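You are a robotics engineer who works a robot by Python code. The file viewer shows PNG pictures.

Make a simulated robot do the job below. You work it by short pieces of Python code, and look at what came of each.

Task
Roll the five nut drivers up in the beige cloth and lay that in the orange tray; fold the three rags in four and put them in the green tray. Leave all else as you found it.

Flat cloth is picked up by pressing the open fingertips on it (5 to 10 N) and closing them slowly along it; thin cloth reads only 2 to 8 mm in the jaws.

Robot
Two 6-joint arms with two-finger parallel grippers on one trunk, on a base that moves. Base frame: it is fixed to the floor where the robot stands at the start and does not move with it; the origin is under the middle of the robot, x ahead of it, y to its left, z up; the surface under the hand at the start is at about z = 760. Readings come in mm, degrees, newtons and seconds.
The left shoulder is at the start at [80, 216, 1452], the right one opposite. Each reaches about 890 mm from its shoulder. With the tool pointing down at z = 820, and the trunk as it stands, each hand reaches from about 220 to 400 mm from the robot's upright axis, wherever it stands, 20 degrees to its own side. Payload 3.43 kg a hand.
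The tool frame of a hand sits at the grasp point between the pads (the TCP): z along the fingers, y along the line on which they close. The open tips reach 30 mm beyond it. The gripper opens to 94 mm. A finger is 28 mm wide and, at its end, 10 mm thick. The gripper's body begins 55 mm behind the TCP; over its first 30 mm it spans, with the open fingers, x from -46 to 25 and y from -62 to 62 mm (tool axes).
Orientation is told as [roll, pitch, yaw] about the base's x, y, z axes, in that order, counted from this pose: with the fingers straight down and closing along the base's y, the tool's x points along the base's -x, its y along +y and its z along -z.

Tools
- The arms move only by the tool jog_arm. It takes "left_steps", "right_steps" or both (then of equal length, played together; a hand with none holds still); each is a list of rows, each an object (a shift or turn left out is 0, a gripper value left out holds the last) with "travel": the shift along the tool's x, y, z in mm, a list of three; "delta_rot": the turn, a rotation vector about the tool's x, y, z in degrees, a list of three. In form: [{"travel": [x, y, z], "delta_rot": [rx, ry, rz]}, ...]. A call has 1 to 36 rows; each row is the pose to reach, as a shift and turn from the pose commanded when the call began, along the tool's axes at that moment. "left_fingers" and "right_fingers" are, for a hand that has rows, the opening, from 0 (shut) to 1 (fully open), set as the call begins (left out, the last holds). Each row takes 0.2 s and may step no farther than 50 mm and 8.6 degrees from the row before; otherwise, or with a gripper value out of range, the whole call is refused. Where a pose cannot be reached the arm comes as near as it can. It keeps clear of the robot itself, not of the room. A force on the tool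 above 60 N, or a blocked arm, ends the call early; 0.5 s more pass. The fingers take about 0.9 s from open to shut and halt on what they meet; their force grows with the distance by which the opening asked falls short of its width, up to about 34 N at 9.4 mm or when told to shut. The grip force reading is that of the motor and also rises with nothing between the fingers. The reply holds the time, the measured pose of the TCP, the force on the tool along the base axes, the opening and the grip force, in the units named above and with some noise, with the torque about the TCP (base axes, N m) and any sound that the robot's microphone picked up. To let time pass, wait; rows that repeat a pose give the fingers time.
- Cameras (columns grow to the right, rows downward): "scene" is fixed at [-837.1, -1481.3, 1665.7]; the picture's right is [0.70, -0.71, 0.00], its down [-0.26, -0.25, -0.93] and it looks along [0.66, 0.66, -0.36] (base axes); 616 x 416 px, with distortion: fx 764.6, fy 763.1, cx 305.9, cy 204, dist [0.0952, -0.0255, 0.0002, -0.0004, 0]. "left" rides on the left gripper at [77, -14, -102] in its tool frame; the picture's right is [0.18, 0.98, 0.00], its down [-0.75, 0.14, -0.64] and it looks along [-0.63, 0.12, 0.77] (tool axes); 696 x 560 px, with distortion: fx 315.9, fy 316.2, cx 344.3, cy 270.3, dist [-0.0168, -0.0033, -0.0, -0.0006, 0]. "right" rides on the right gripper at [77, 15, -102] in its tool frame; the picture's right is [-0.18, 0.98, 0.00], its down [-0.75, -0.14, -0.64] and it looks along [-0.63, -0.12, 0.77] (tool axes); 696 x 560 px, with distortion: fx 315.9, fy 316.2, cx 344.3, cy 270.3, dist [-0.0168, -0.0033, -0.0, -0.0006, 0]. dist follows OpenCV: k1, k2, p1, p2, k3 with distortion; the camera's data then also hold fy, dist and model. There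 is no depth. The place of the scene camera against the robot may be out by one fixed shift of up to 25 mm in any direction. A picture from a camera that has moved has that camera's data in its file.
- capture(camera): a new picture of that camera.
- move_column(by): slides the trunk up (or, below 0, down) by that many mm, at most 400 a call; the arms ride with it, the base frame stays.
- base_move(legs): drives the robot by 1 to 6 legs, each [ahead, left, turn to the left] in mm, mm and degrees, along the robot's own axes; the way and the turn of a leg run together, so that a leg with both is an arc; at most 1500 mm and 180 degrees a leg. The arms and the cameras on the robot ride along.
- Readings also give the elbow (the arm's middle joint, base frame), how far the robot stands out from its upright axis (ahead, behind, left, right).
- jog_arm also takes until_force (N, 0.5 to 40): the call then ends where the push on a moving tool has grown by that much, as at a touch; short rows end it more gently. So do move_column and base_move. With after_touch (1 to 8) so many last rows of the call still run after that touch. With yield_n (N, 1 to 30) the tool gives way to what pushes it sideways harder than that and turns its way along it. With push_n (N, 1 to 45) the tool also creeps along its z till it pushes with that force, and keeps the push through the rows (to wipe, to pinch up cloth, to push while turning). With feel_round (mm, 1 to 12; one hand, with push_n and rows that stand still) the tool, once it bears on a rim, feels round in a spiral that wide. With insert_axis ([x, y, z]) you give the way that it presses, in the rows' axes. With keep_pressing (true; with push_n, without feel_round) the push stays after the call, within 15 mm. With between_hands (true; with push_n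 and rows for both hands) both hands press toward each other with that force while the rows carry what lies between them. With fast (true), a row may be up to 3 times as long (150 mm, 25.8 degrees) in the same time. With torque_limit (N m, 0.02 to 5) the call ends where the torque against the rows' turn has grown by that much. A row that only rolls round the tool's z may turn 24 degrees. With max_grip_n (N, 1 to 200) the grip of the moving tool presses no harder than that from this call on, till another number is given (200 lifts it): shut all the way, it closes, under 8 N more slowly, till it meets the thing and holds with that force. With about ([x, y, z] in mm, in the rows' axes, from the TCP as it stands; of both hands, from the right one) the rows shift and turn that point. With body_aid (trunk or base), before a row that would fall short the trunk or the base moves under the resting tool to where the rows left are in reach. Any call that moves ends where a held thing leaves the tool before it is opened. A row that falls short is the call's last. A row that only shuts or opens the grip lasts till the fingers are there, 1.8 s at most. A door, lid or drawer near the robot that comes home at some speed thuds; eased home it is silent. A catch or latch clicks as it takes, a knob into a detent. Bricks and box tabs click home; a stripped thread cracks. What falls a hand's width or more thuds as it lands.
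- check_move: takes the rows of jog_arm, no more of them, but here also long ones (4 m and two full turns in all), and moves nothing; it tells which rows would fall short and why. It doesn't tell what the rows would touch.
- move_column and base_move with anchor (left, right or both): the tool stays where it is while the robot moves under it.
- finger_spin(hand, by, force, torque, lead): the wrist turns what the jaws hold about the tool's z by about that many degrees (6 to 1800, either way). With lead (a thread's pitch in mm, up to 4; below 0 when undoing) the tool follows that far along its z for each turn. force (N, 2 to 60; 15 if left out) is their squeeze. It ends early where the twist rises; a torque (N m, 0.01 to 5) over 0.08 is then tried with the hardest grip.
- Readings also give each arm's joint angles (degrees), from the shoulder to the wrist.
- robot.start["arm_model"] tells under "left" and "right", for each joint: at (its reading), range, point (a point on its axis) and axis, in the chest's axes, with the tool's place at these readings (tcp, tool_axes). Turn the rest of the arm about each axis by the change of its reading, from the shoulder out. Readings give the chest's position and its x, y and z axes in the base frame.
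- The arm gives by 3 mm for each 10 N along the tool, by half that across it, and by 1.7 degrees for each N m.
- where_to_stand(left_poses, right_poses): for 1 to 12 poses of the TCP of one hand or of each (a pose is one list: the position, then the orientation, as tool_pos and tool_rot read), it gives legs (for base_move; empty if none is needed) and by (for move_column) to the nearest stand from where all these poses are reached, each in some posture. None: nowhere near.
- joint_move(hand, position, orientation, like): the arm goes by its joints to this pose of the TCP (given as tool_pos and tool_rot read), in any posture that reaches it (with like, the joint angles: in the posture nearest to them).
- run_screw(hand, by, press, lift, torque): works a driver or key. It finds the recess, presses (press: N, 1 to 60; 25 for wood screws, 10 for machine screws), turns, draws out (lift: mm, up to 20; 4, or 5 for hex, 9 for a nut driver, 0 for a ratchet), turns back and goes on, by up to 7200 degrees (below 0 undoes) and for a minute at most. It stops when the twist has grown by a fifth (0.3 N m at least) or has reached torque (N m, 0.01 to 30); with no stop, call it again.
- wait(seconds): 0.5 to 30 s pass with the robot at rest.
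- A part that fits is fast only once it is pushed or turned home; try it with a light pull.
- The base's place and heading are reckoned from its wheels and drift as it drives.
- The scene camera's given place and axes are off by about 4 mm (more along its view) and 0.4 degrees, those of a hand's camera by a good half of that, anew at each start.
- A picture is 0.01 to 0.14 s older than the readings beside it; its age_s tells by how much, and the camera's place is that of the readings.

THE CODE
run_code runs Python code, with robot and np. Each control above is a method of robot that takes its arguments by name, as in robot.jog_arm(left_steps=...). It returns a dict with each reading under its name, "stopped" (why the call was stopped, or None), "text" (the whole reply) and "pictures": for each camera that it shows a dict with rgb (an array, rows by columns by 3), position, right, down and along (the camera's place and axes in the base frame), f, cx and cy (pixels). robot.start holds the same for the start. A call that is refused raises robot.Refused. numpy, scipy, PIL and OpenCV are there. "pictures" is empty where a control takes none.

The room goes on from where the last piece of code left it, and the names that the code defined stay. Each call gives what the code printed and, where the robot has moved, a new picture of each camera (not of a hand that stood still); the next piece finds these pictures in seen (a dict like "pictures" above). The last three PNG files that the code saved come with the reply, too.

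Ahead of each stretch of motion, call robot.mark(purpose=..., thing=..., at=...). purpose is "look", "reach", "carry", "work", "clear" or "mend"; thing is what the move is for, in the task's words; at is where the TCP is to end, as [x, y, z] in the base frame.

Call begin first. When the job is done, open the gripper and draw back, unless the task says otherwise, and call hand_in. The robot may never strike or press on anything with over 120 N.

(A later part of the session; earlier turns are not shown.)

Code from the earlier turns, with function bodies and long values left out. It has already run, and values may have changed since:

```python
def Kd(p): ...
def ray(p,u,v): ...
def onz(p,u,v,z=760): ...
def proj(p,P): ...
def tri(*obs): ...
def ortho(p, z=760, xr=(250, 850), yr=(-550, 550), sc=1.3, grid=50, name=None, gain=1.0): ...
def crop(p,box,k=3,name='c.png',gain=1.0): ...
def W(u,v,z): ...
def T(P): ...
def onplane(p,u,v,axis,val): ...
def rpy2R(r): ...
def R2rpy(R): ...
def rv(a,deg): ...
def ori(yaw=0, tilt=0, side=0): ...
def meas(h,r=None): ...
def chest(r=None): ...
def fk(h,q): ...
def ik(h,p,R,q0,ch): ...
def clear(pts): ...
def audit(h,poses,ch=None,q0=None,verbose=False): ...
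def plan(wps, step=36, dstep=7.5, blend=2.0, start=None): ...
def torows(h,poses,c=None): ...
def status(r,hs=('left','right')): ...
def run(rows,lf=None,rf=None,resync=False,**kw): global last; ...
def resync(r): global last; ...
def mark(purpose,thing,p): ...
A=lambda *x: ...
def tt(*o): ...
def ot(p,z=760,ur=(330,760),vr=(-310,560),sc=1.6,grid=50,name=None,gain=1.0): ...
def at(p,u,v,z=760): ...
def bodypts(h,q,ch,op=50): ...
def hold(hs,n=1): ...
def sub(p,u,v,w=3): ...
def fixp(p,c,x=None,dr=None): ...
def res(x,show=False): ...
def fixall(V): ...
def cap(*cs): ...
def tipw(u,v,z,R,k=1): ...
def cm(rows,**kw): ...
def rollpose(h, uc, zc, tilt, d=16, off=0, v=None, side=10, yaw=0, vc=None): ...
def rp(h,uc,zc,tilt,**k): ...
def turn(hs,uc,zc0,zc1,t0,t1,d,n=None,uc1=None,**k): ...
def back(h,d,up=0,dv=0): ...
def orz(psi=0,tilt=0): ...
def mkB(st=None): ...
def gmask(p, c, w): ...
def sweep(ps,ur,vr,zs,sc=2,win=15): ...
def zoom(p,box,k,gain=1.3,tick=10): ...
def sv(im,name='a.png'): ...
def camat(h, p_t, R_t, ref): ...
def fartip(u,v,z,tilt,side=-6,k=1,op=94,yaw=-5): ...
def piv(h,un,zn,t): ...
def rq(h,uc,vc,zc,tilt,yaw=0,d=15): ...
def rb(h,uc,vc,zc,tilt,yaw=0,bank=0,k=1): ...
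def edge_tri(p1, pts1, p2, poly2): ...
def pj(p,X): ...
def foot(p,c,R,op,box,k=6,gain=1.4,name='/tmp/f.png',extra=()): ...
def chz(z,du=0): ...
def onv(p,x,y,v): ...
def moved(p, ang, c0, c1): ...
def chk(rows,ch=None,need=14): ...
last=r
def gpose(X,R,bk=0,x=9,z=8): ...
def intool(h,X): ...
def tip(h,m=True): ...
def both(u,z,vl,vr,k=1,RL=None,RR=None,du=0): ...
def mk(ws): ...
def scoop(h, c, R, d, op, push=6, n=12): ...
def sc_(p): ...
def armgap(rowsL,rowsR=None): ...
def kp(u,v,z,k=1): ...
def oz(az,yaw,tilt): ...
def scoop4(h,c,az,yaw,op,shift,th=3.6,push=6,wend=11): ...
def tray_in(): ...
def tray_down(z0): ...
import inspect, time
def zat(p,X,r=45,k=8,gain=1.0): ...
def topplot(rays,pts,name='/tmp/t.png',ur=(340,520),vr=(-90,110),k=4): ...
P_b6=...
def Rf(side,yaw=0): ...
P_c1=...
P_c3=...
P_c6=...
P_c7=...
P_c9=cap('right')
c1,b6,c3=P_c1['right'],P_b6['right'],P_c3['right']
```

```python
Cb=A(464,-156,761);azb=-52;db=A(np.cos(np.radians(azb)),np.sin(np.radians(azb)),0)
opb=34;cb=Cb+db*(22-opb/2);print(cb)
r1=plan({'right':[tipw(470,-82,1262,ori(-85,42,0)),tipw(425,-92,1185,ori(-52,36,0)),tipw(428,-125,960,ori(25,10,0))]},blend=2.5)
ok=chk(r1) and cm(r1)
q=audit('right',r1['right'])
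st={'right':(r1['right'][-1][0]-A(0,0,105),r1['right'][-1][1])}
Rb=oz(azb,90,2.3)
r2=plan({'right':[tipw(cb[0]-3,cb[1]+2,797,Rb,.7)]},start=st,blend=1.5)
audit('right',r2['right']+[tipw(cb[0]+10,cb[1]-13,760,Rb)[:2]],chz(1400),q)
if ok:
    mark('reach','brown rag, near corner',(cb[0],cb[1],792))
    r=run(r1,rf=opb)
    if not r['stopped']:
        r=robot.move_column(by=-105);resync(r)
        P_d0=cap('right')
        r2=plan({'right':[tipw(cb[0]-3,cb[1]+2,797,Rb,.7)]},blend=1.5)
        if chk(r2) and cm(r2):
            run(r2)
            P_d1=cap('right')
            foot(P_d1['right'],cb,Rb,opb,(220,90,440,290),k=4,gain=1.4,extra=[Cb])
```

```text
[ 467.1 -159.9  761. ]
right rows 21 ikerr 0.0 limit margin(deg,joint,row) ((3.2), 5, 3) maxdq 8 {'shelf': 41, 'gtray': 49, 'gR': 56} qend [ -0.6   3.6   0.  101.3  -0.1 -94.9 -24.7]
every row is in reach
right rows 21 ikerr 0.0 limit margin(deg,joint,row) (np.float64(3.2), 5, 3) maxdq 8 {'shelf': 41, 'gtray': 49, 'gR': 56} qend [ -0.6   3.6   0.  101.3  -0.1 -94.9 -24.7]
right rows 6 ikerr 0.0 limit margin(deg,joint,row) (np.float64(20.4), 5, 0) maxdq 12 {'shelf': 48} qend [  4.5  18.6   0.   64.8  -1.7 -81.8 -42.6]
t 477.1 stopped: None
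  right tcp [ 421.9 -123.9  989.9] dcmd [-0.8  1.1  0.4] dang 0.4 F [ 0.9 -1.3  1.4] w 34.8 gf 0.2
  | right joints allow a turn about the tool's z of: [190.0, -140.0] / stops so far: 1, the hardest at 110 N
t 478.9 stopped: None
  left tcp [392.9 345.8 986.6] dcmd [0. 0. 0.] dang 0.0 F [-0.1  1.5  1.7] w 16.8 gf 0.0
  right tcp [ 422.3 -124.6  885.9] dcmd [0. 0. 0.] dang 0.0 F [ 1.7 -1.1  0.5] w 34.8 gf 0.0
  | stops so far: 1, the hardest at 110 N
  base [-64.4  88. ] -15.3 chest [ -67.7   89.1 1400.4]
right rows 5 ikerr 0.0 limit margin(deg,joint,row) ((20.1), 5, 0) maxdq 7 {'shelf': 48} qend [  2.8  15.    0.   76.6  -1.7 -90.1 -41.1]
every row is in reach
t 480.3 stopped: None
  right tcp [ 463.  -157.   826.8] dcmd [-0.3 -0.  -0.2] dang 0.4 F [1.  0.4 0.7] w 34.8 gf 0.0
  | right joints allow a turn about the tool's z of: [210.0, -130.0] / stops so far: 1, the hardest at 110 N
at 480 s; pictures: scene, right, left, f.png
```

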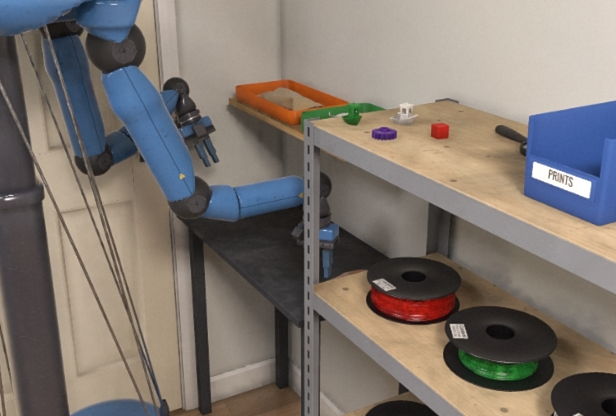

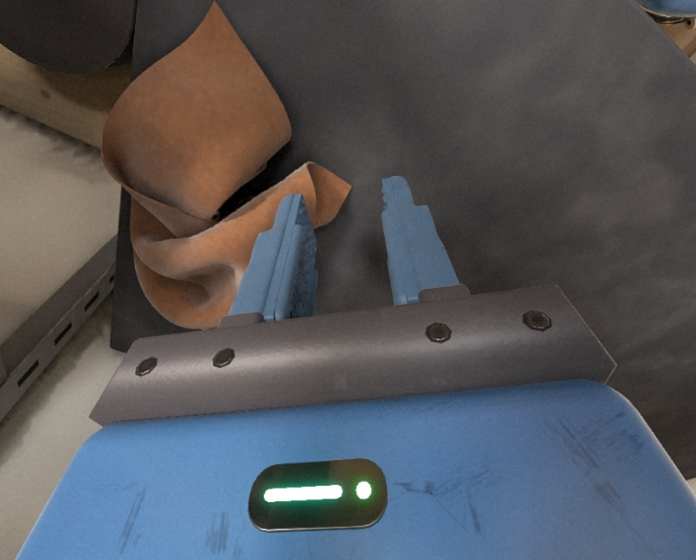

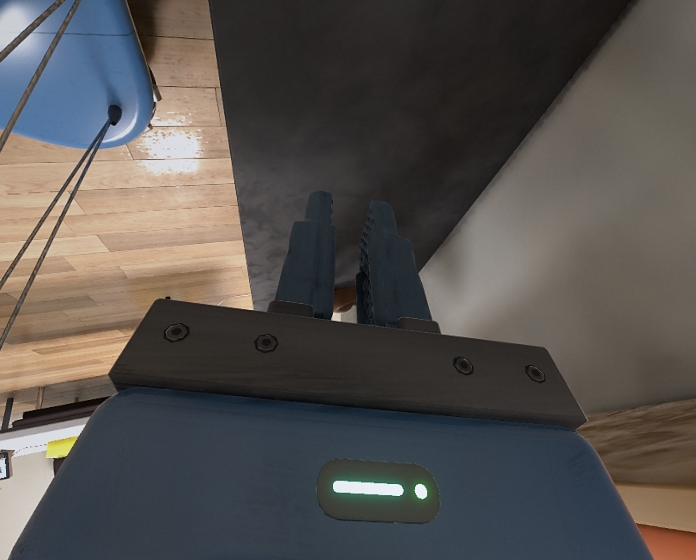

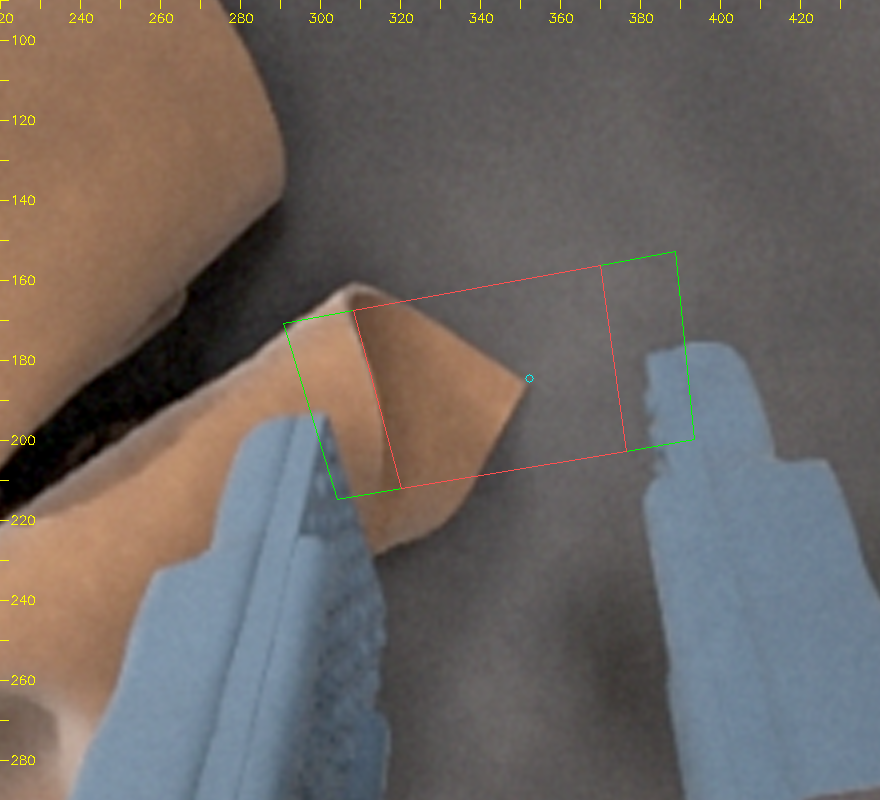

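```python
cb=Cb+db*(19-opb/2)
scoop4('right',cb,azb,90,opb,15.5,th=2.6,push=6,wend=3)
P_d2=cap('right');crop(P_d2['right'],(250,120,450,320),4,'/tmp/c.png',gain=1.3)
print(tip('right'))
```

```text
t 481.3 stopped: None
  right tcp [ 464.  -156.2  807.9] dcmd [-0.1 -0.  -0. ] dang 0.3 F [ 0.6 -0.6  0.1] w 34.8 gf 0.0
  | right joints allow a turn about the tool's z of: [210.0, -130.0] / stops so far: 1, the hardest at 110 N
t 482.6 stopped: stopped in row 3 (right hand): the force on the tool changed by as much as was asked; the commanded pose now lies on the row's line, as far along as the tool got
  right tcp [ 464.9 -156.4  796.5] dcmd [ 0.8 -0.2  3.1] dang 0.3 F [-0.7  0.   2.5] w 34.8 gf 0.0
  | right joints allow a turn about the tool's z of: [210.0, -130.0] / stops so far: 1, the hardest at 110 N / stopped in row 3 (right hand): the force on the tool changed by as much as was asked; the commanded pose now lies on the row's line, as far along as the tool got
t 483.7 stopped: None
  right tcp [ 464.4 -155.8  793.9] dcmd [-0.6  0.6 -2.6] dang 0.0 F [-0.5  0.2  2.3] w 34.5 gf 0.0
  | right joints allow a turn about the tool's z of: [210.0, -130.0] / stops so far: 1, the hardest at 110 N
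t 486.6 stopped: None
  right tcp [ 471.9 -166.   791.4] dcmd [-0.4  0.1 -2.2] dang 0.3 F [0.4 0.8 6.1] w 0.0 gf 11.9
  | right joints allow a turn about the tool's z of: [210.0, -130.0] / stops so far: 1, the hardest at 110 N
[ 474.7 -169.3  761.7]
at 487 s; pictures: scene, right, c.png
```

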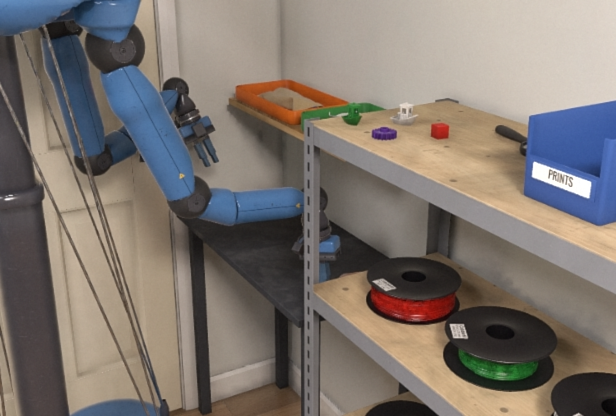

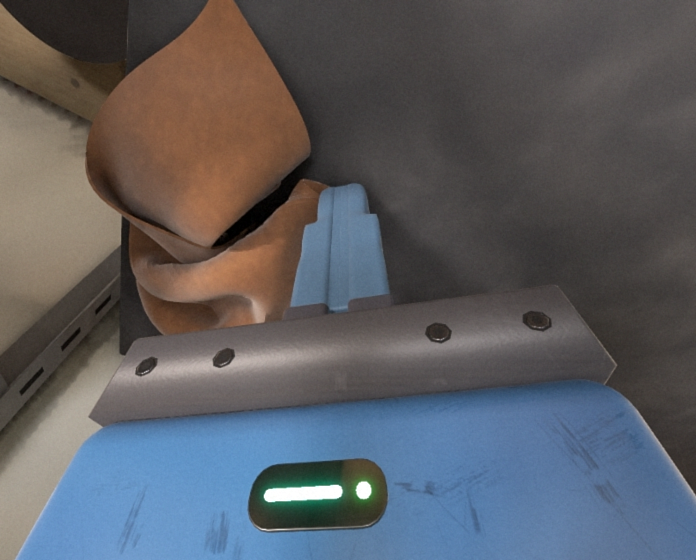

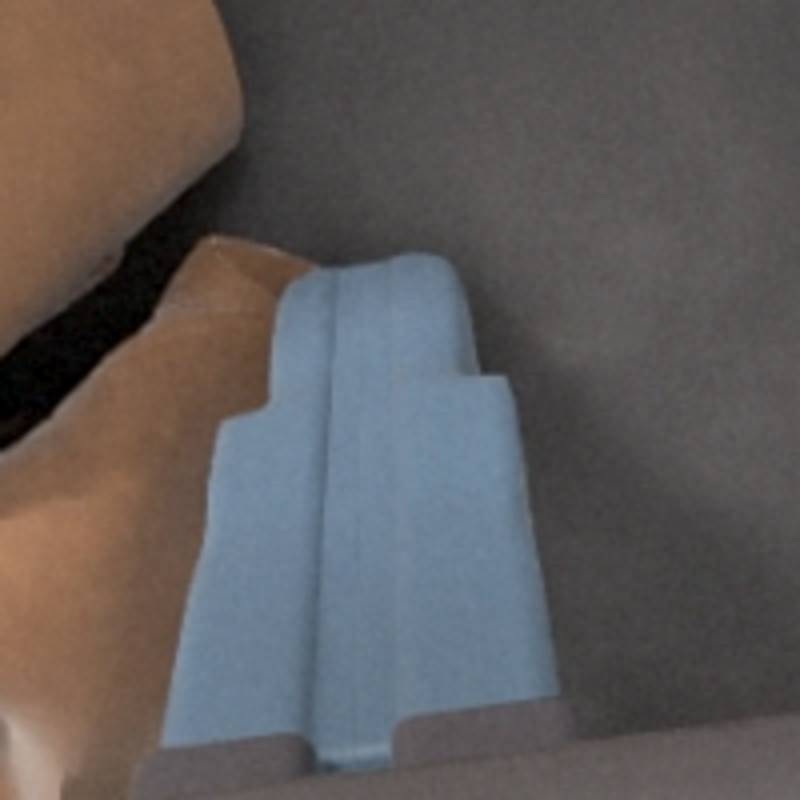

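```python
mark('mend','brown rag, near corner',(cb[0],cb[1],792))
t0=tip('right');Rb=oz(azb,90,5)
run({'right':[tipw(t0[0],t0[1],772,oz(azb,90,8))[:2]]})
run({'right':[tipw(t0[0]-4,t0[1]+5,781,oz(azb,90,6))[:2],tipw(cb[0],cb[1],784,Rb)[:2]]},rf=opb,max_grip_n=200)
P_d3=cap('right');foot(P_d3['right'],cb,Rb,opb,(260,120,420,270),k=5,gain=1.4,extra=[Cb])
```

```text
t 487.3 stopped: None
  right tcp [ 472.6 -167.6  799.4] dcmd [ 0.4 -1.5 -2.3] dang 0.3 F [ 2.  -1.6  0.2] w 0.0 gf 12.5
  | right joints allow a turn about the tool's z of: [210.0, -130.0] / stops so far: 1, the hardest at 110 N
t 488.3 stopped: None
  right tcp [ 464.5 -156.3  811.4] dcmd [ 0.9 -0.8 -2.5] dang 0.2 F [ 0.7 -1.1  1.2] w 33.9 gf 0.0
  | right joints allow a turn about the tool's z of: [210.0, -130.0] / stops so far: 1, the hardest at 110 N
at 488 s; pictures: scene, right, f.png
```

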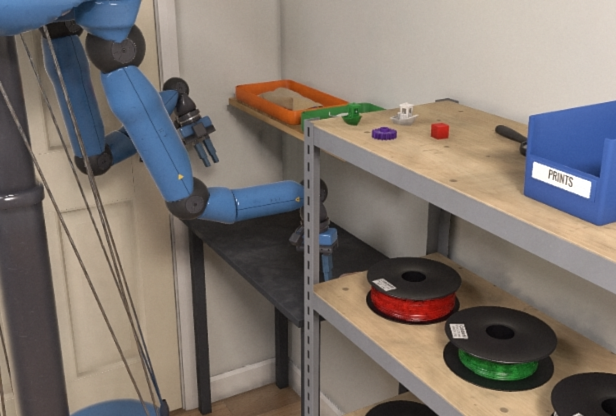

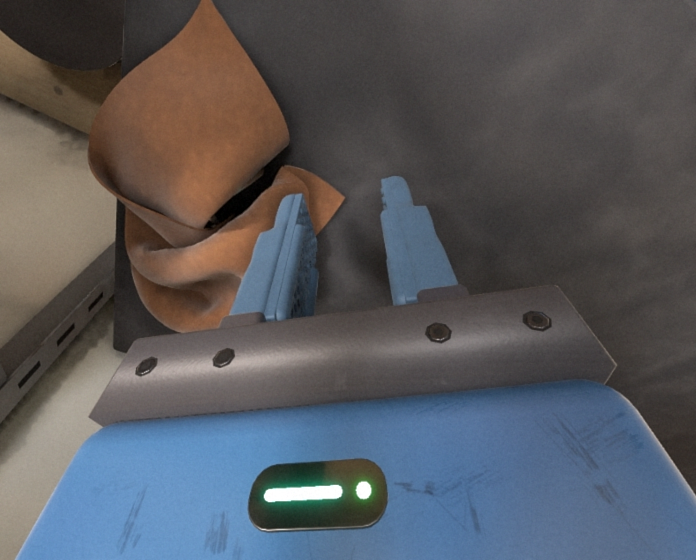

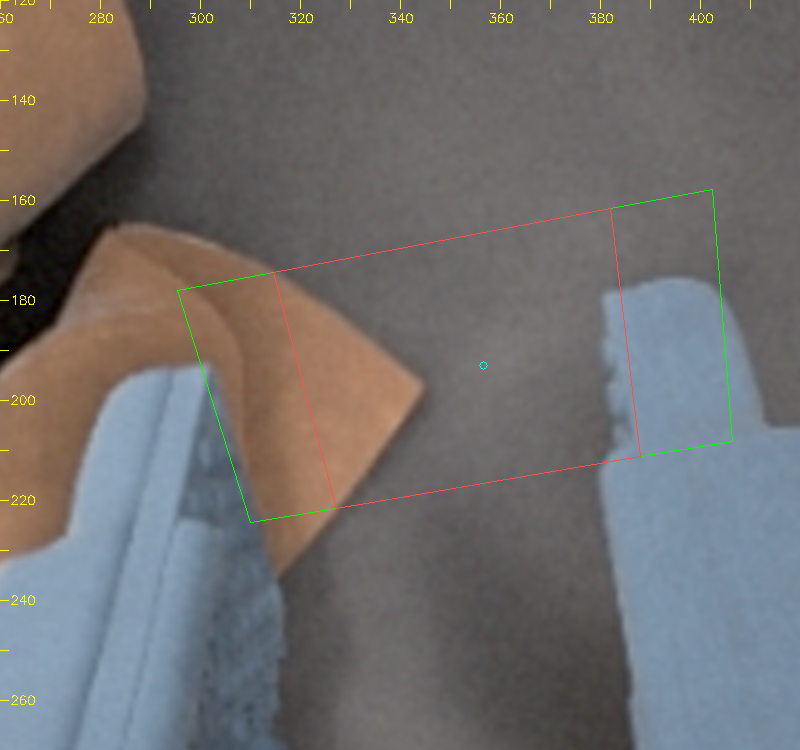

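```python
Cb=at(P_d3['right'],344.5,197,761);print(Cb)
cb=Cb+db*(20.5-opb/2);th=4.2
tl=lambda w: np.degrees(np.arcsin(th/(max(w,8)+10)))
Rb=oz(azb,90,tl(opb))
run({'right':[tipw(cb[0],cb[1],z,Rb)[:2] for z in(774,768,765,763)]},until_force=9)
run(hold(['right'],5),push_n=7)
print(tip('right'),cb)
P_d4=cap('right');crop(P_d4['right'],(270,140,430,260),5,'/tmp/c.png',gain=1.3)
```

```text
[ 469.1 -160.5  761. ]
t 489.6 stopped: None
  right tcp [ 470.  -161.7  791.8] dcmd [ 0.4 -0.6 -1.1] dang 0.3 F [-0.3 -2.4  4.4] w 33.9 gf 0.1
  | right joints allow a turn about the tool's z of: [210.0, -130.0] / stops so far: 1, the hardest at 110 N
t 491.0 stopped: None
  right tcp [ 470.1 -161.7  791.7] dcmd [ 0.5 -0.7 -1.2] dang 0.4 F [-1.9 -2.4  6.8] w 33.9 gf 0.1
  | right joints allow a turn about the tool's z of: [210.0, -130.0] / stops so far: 1, the hardest at 110 N
[ 471.7 -164.   761.8] [ 471.3 -163.3  761. ]
at 491 s; pictures: scene, right, c.png
```

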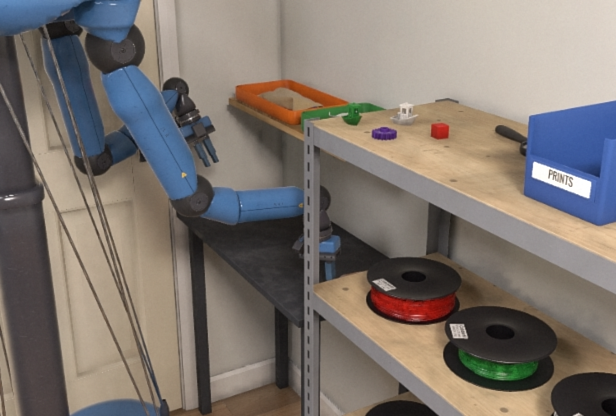

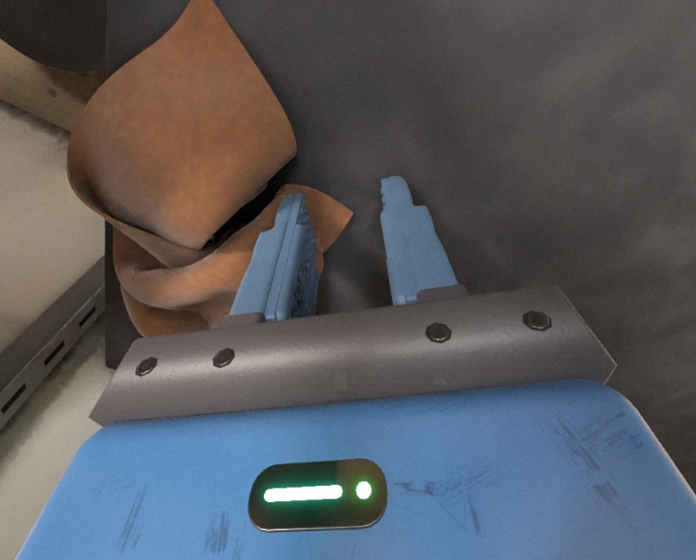

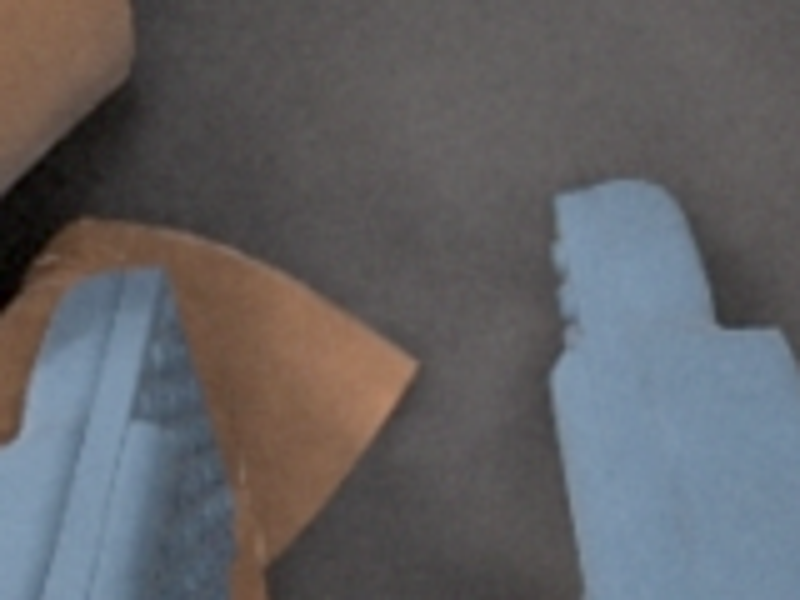

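```python
t0=tip('right',False);n=12
rows={'right':[tipw(*(t0+db*15.5*min(1,(i+1)/n)),oz(azb,90,tl(opb-2.5*i)))[:2] for i in range(n+2)]}
run(rows,rf=0,push_n=7,max_grip_n=7.5)
P_d5=cap('right');crop(P_d5['right'],(250,120,450,320),4,'/tmp/c.png',gain=1.3);print(tip('right'))
```

```text
t 493.9 stopped: None
  right tcp [ 476.  -169.5  791.1] dcmd [-0.9  1.2  0.1] dang 0.2 F [-2.6  3.6  7. ] w 1.4 gf 12.2
  | right joints allow a turn about the tool's z of: [210.0, -130.0] / stops so far: 1, the hardest at 110 N
[ 480.4 -175.1  762. ]
at 494 s; pictures: scene, right, c.png
```

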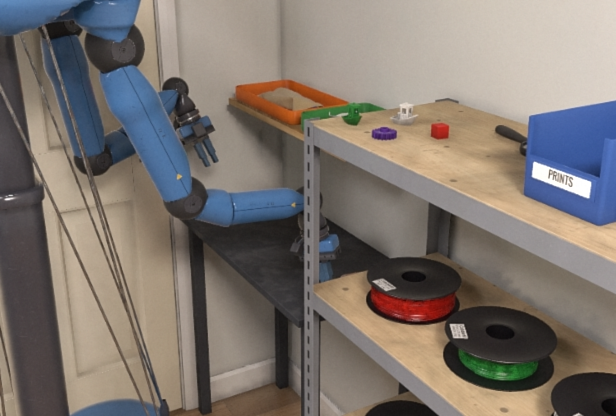

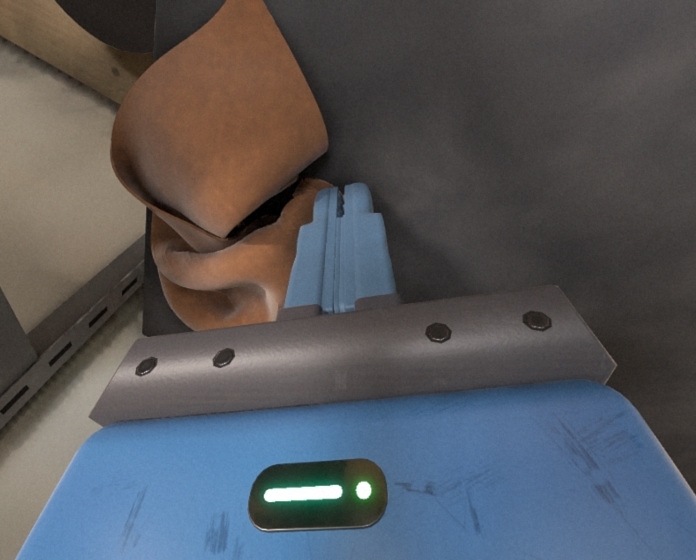

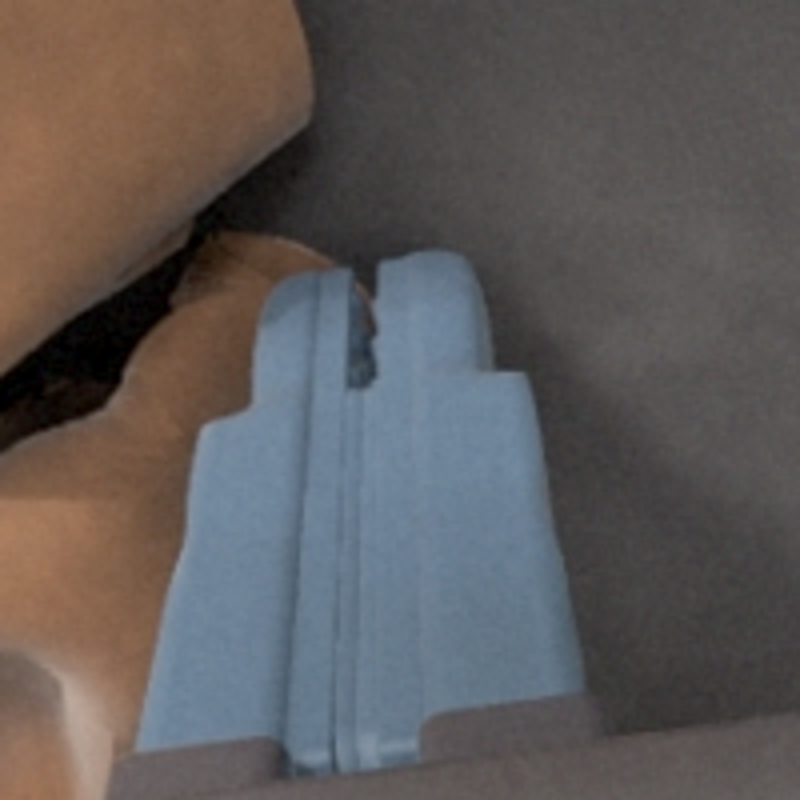

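```python
wR=[tipw(476,-170,800,oz(azb,90,8),.5),tipw(455,-130,880,ori(55,18,0),.8),tipw(432,-55,1000,ori(80,42,0)),tipw(425,-14,1100,ori(90,56,0),.7)]
wL=[tipw(398,320,957,oz(-5,-82,26)),tipw(390,270,950,oz(-20,-55,38)),tipw(370,195,930,oz(-42,-25,55)),tipw(345,130,915,orz(-58,68))]
rows=plan({'right':wR,'left':wL},blend=2.5)
ok=chk({'right':rows['right']},need=-5) and chk({'left':rows['left']}) and cm(rows);g=armgap(rows['left'],rows['right']);print(ok,g)
if ok and g>50:
    mark('carry','brown rag, lifted by a corner to hang open',(400,-14,1117))
    r=run(rows,rf=0,lf=26,max_grip_n=30)
    time.sleep(4)
    P_d6=cap()
    crop(P_d6['scene'],(180,60,400,320),4,'/tmp/s.png')
```

```text
right rows 18 ikerr 0.0 limit margin(deg,joint,row) ((5.9), 3, 17) maxdq 7 {'shelf': 50} qend [-27.2  -6.9   0.  141.1 -22.3 -82.  -70.8]
left rows 18 ikerr 0.0 limit margin(deg,joint,row) ((7.3), 5, 0) maxdq 7 {'handle': 36} qend [  2.8 -21.6   0.  109.8  65.9 -62.1 -79.9]
every row is in reach
True 180
t 498.1 stopped: None
  right tcp [ 400.9  -15.4 1114.5] dcmd [ 0.8 -1.4 -2.3] dang 0.2 F [-0.  -1.4  1.3] w 0.6 gf 34.1
  left tcp [329.8 153.2 925.9] dcmd [-0.5 -0.4 -0.3] dang 0.4 F [1.3 2.6 3.6] w 25.8 gf 0.0
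  | left joints allow a turn about the tool's z of: [90.0, -250.0] / right joints allow a turn about the tool's z of: [240.0, -100.0] / stops so far: 1, the hardest at 110 N
at 502 s; pictures: scene, right, left, s.png
```

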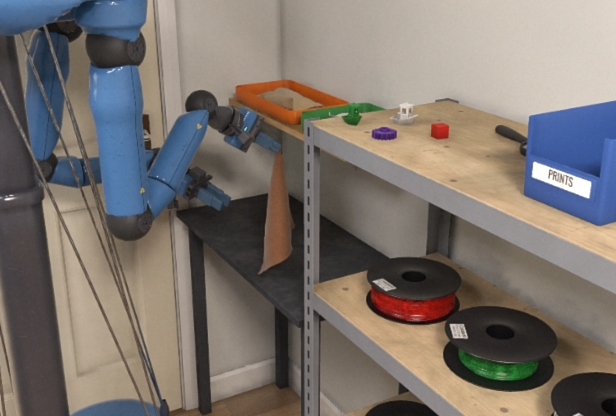

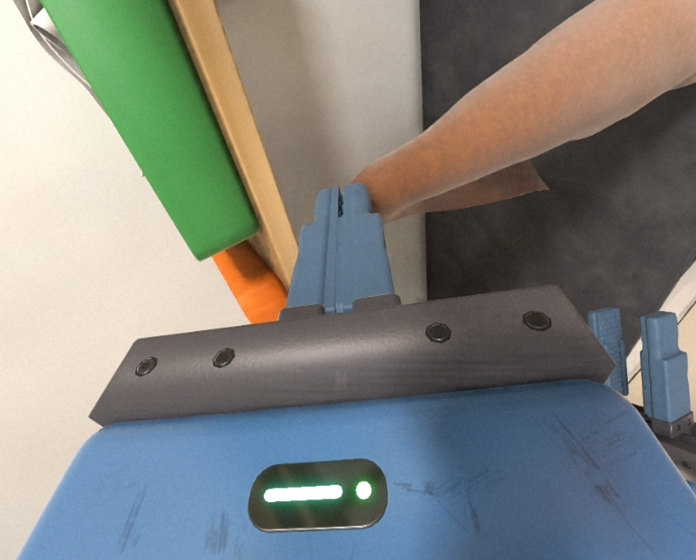

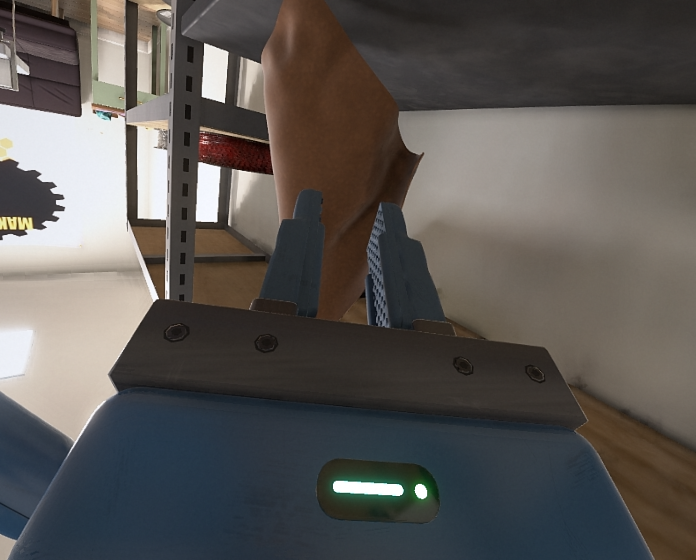

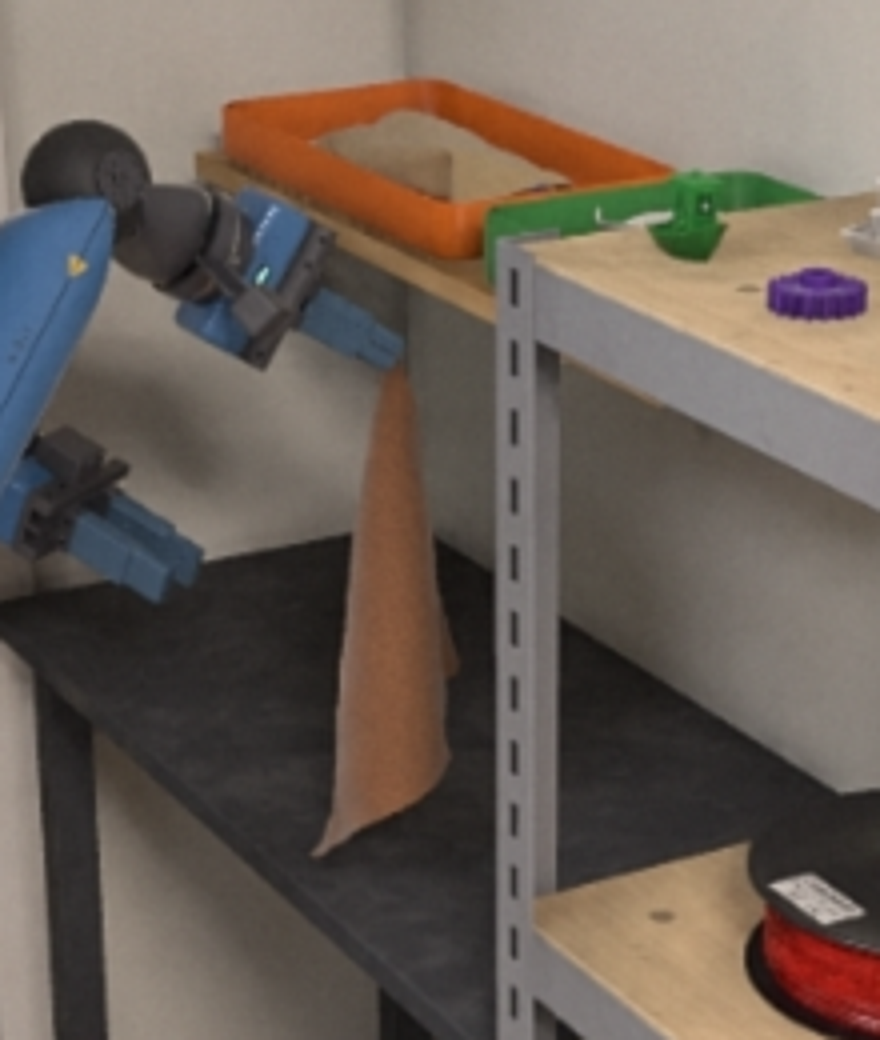

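```python
time.sleep(3)
P_d7=cap();pl,pr,ps=P_d7['left'],P_d7['right'],P_d7['scene']
sv(zoom(pl,(330,80,450,260),6,2.0),'/tmp/a.png');sv(zoom(pr,(340,120,600,240),4,1.4),'/tmp/b.png');sv(zoom(pr,(0,0,200,200),4,1.0),'/tmp/c.png')
```

```text
at 505 s; pictures: a.png, b.png, c.png
```

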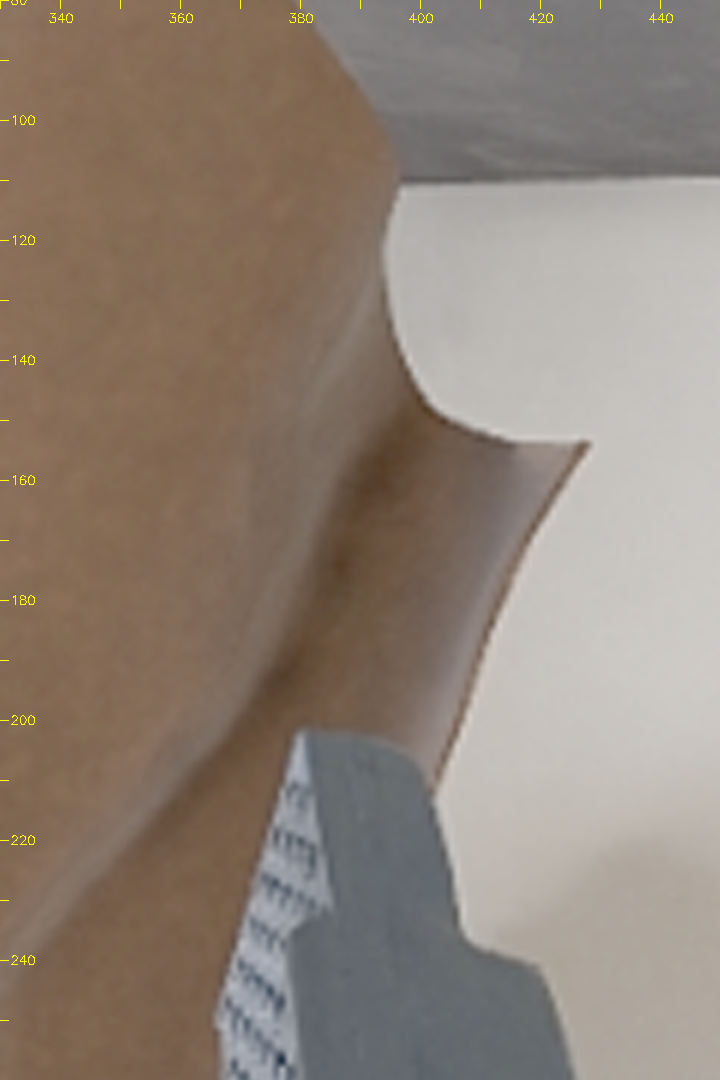

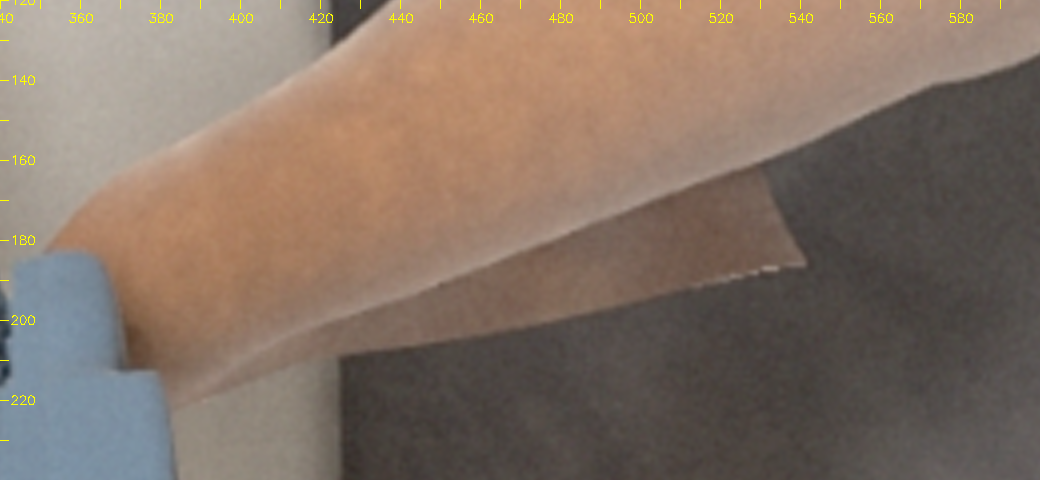

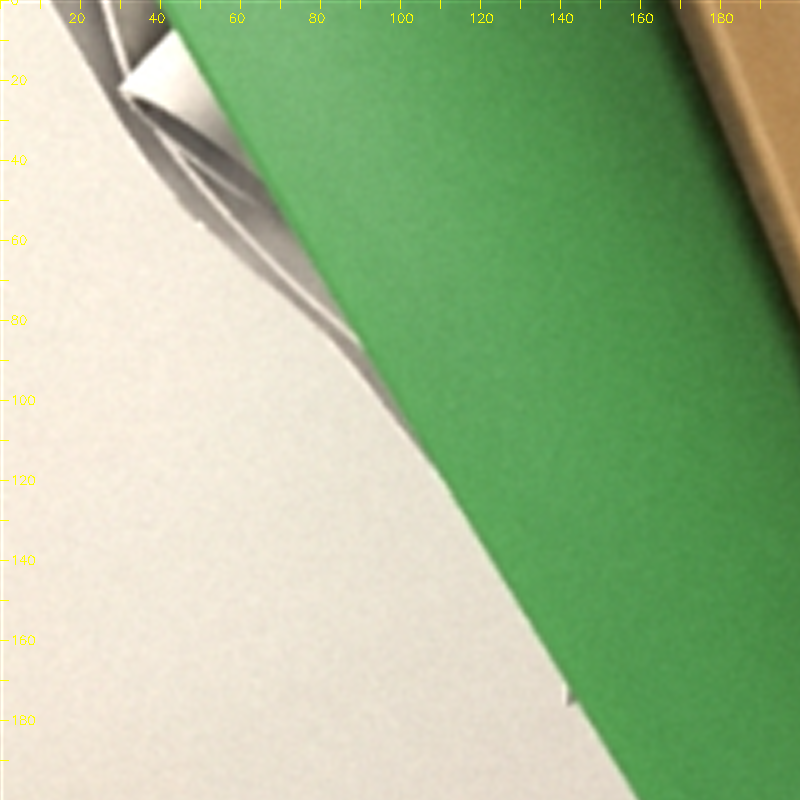

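```python
print('d6',tt((P_d6['left'],423.5,153),(P_d6['right'],549,190)))
print('d7',tt((pl,428.5,153.5),(pr,541.5,186.5)))
for X,e in edge_tri(pr,[(530,188),(515,191.5),(500,194.5),(480,199)],pl,[(428.5,153.5),(419,169),(412,185),(407,201),(403,212)]): print(X,e)
for X,e in edge_tri(pr,[(538,180),(534.5,172),(530.5,162)],pl,[(428.5,153.5),(416,153.5),(407,151),(400,147),(396,138),(394,125)]): print(X,e)
time.sleep(3);P_d8=cap('left','right')
sv(np.hstack([zoom(P_d8['left'],(370,110,460,230),5,2.0),zoom(P_d8['right'],(480,120,600,240),5,1.4)]),'/tmp/a.png')
```

```text
d6 (array([447.8,  78.6, 866.5]), [0.2, 0.1])
d7 (array([455.5,  77.3, 865.8]), [0.2, 0.3])
[454.7  69.3 888.1] 0.1
[456.7  64.7 908.2] 0.0
[461.8  62.6 917.5] 8.6
[470.6  61.7 923.6] 26.0
[460.8  72.4 865. ] 0.2
[465.8  65.5 864.6] 0.1
[471.8  57.  864.1] 0.1
at 505 s; pictures: a.png
```

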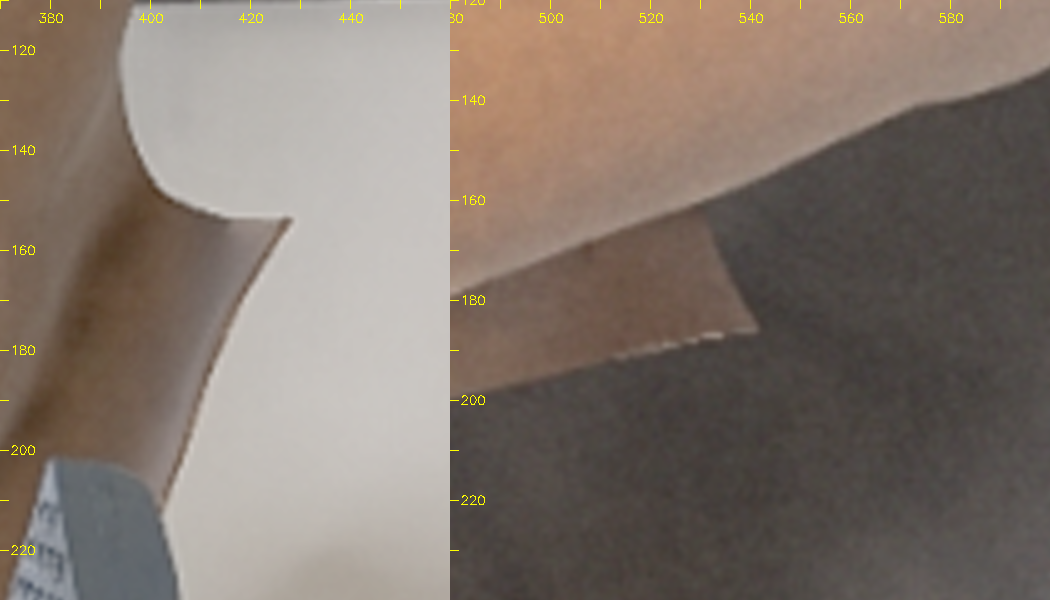

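```python
Xc=A(453,77.5,866);Rg=orz(-52,72)@rv([0,0,1],7)
rows=plan({'left':[(*gpose(Xc,Rg,bk=42,x=8),.7)]},blend=1.5)
if chk(rows) and cm(rows):
    mark('reach','brown rag, second corner',gpose(Xc,Rg)[0])
    run(rows)
    time.sleep(2)
    P_d9=cap('left','right')
    pl,pr=P_d9['left'],P_d9['right']
    foot(pl,tip('left'),meas('left')[1],26,(280,120,420,280),k=5,gain=2.0,name='/tmp/a.png',extra=[Xc])
    foot(pr,tip('left'),meas('left')[1],26,(470,130,630,270),k=5,gain=1.3,name='/tmp/b.png',extra=[Xc])
```

```text
left rows 6 ikerr 0.0 limit margin(deg,joint,row) ((38.5), 3, 0) maxdq 5 {} qend [ -7.2  -8.1   0.   89.5  73.  -44.2 -90.8]
every row is in reach
t 507.1 stopped: None
  left tcp [424.7 112.3 888.3] dcmd [ 0.3 -0.2 -0.7] dang 0.2 F [-0.7  2.2  4.4] w 25.8 gf 0.0
  | left joints allow a turn about the tool's z of: [80.0, -260.0] / stops so far: 1, the hardest at 110 N
at 508 s; pictures: scene, left, a.png, b.png
```

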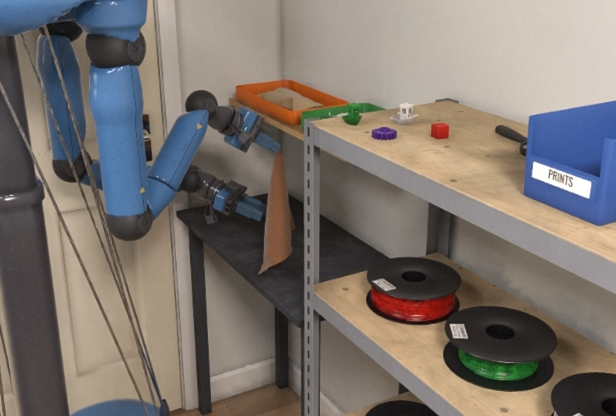

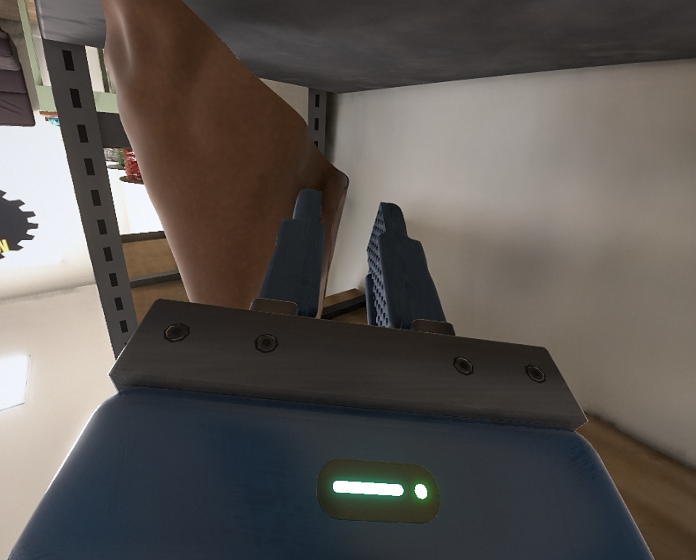

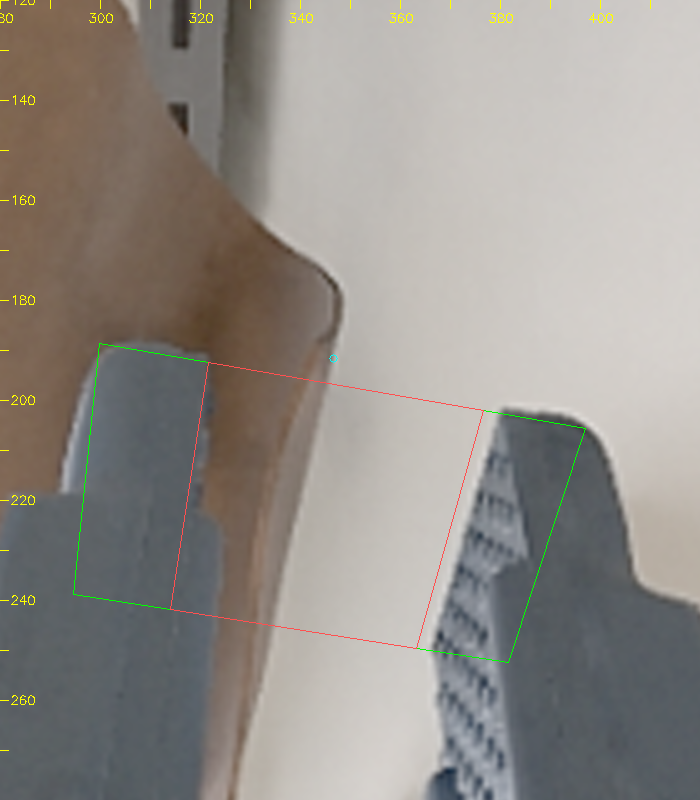

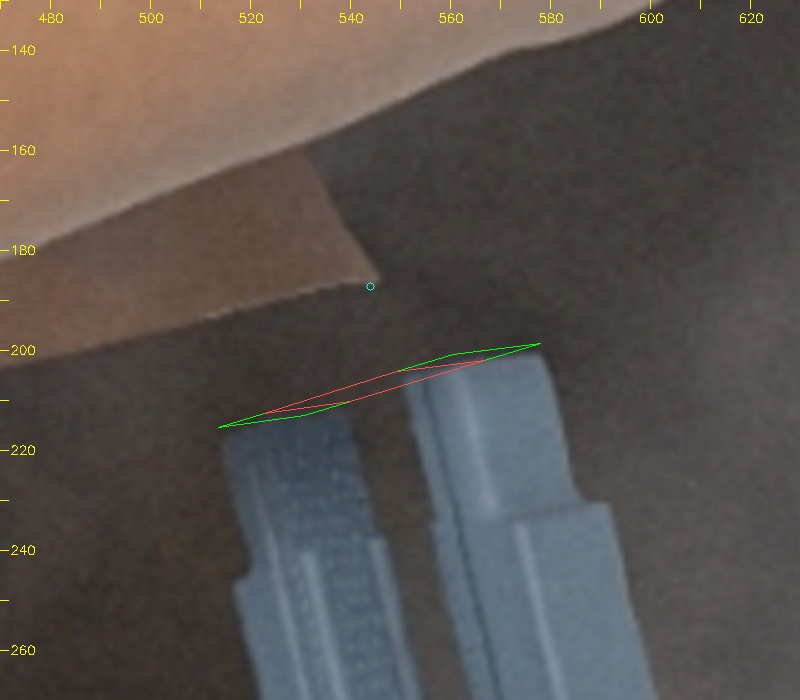

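```python
Xc,e=tt((pl,343.5,189),(pr,546,186));print(Xc,e,intool('left',Xc))
rows=plan({'left':[(*gpose(Xc,Rg,bk=0,x=8,z=7),.35)]},blend=1)
run(rows)
run(hold(['left'],2),lf=0,max_grip_n=30)
P_e0=cap('left','right')
wL=[tipw(445,100,895,oz(-42,-14,66),.6),tipw(418,160,935,oz(-24,-45,61)),tipw(395,192,980,oz(-9,-72,60)),tipw(385,204,1022,oz(0,-90,60))]
wR=[tipw(420,-17,1087,oz(5,90,57)),tipw(405,-21,1064,oz(15,90,58)),tipw(392,-25,1041,oz(24,90,59)),tipw(385,-27,1022,oz(30,90,60))]
rows=plan({'left':wL,'right':wR},blend=2,step=26)
print(chk(rows),cm(rows),armgap(rows['left'],rows['right']))
print(np.linalg.norm(tip('left')-tip('right')),[round(np.linalg.norm(a[0]+30*a[1][:,2]-b[0]-30*b[1][:,2])) for a,b in zip(rows['left'],rows['right'])])
print('corner to right tip',np.linalg.norm(Xc-tip('right')))
```

```text
[452.   76.1 864.9] [0.3, 0.2] [ 8.  -1.7 50.3]
t 509.9 stopped: None
  left tcp [448.5  79.  874.1] dcmd [-0.1  0.1 -0.5] dang 0.3 F [-1.5  2.7  3.2] w 25.8 gf 0.1
  | left joints allow a turn about the tool's z of: [80.0, -260.0] / stops so far: 1, the hardest at 110 N
t 511.3 stopped: None
  left tcp [449.   79.  873.6] dcmd [ 0.3  0.2 -1. ] dang 0.2 F [-1.1  1.5  3. ] w 4.6 gf 32.2
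  | left joints allow a turn about the tool's z of: [80.0, -260.0] / stops so far: 1, the hardest at 110 N
left rows 15 ikerr 0.0 limit margin(deg,joint,row) ((11.1), 3, 14) maxdq 10 {'table': 49} qend [-30.5 -23.8   0.  135.9 -30.8 -60.  -56.8]
right rows 15 ikerr 0.0 limit margin(deg,joint,row) ((5.3), 3, 6) maxdq 7 {} qend [   0.3  -23.5    0.   135.7   30.5  -59.9 -122.9]
every row is in reach
True True 155
247.41869935912797 [246, 241, 235, 229, 225, 221, 220, 220, 221, 221, 222, 224, 226, 229, 231]
corner to right tip 251.54067172727392
at 512 s; pictures: scene, left
```

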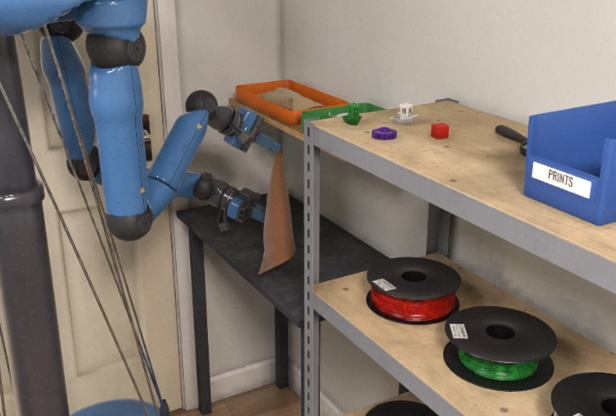

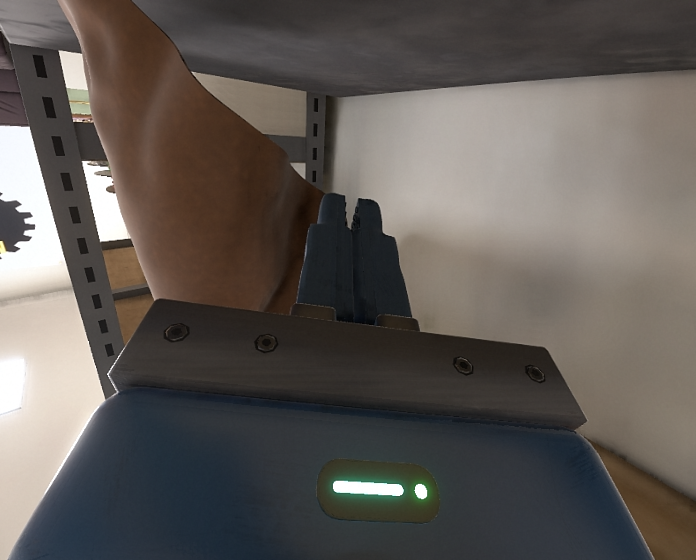

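```python
P_e1=cap();pl,pr,ps=P_e1['left'],P_e1['right'],P_e1['scene']
sv(zoom(pr,(470,110,620,240),6,1.4),'/tmp/a.png');sv(zoom(pl,(280,140,420,340),5,2.2),'/tmp/b.png');sv(zoom(ps,(240,170,320,285),7,1.3),'/tmp/c.png')
print(pj(ps,Xc),last['text'][:900])
```

```text
[[270.3 220.4]] time: 511.3
left_tool_pos: [454.1, -39.9, 873.6]
left_tool_rot: [21.0, -70.9, -89.1]
left_ft_force: [-0.7, 1.7, 3.0]
left_mean force: [-0.75, 2.57, 3.21]
left_ft_torque: [0.05, 0.31, 0.03]
left_grip_width: 4.6
left_gripper_force: 32.2
left_joint angles: [-12.5, -2.7, 0.0, 81.1, 75.9, -38.4, -93.4]
left_elbow: [109.0, 281.0, 1037.0]
right_tool_pos: [383.3, -118.9, 1114.3]
right_tool_rot: [-56.1, 0.0, 74.8]
right_ft_force: [-0.1, -1.3, 1.5]
right_mean force: [-0.04, -1.28, 1.55]
right_ft_torque: [0.28, -0.13, -0.19]
right_grip_width: 0.6
right_gripper_force: 33.9
right_joint angles: [-27.3, -7.2, 0.0, 140.9, -22.7, -81.5, -70.4]
right_elbow: [-31.0, -127.0, 1036.0]
left joints allow a turn about the tool's z of: [80.0, -260.0]
trunk travel left (down, up): [-732.0, 108.0]
robot x, y, heading: [-39.4, 101.7, -15.3]
stands out: [550.0, 380.0, 340.0, 350.0]
chest position: [-42.2, 103.4, 1400
at 516 s; pictures: a.png, b.png, c.png
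```

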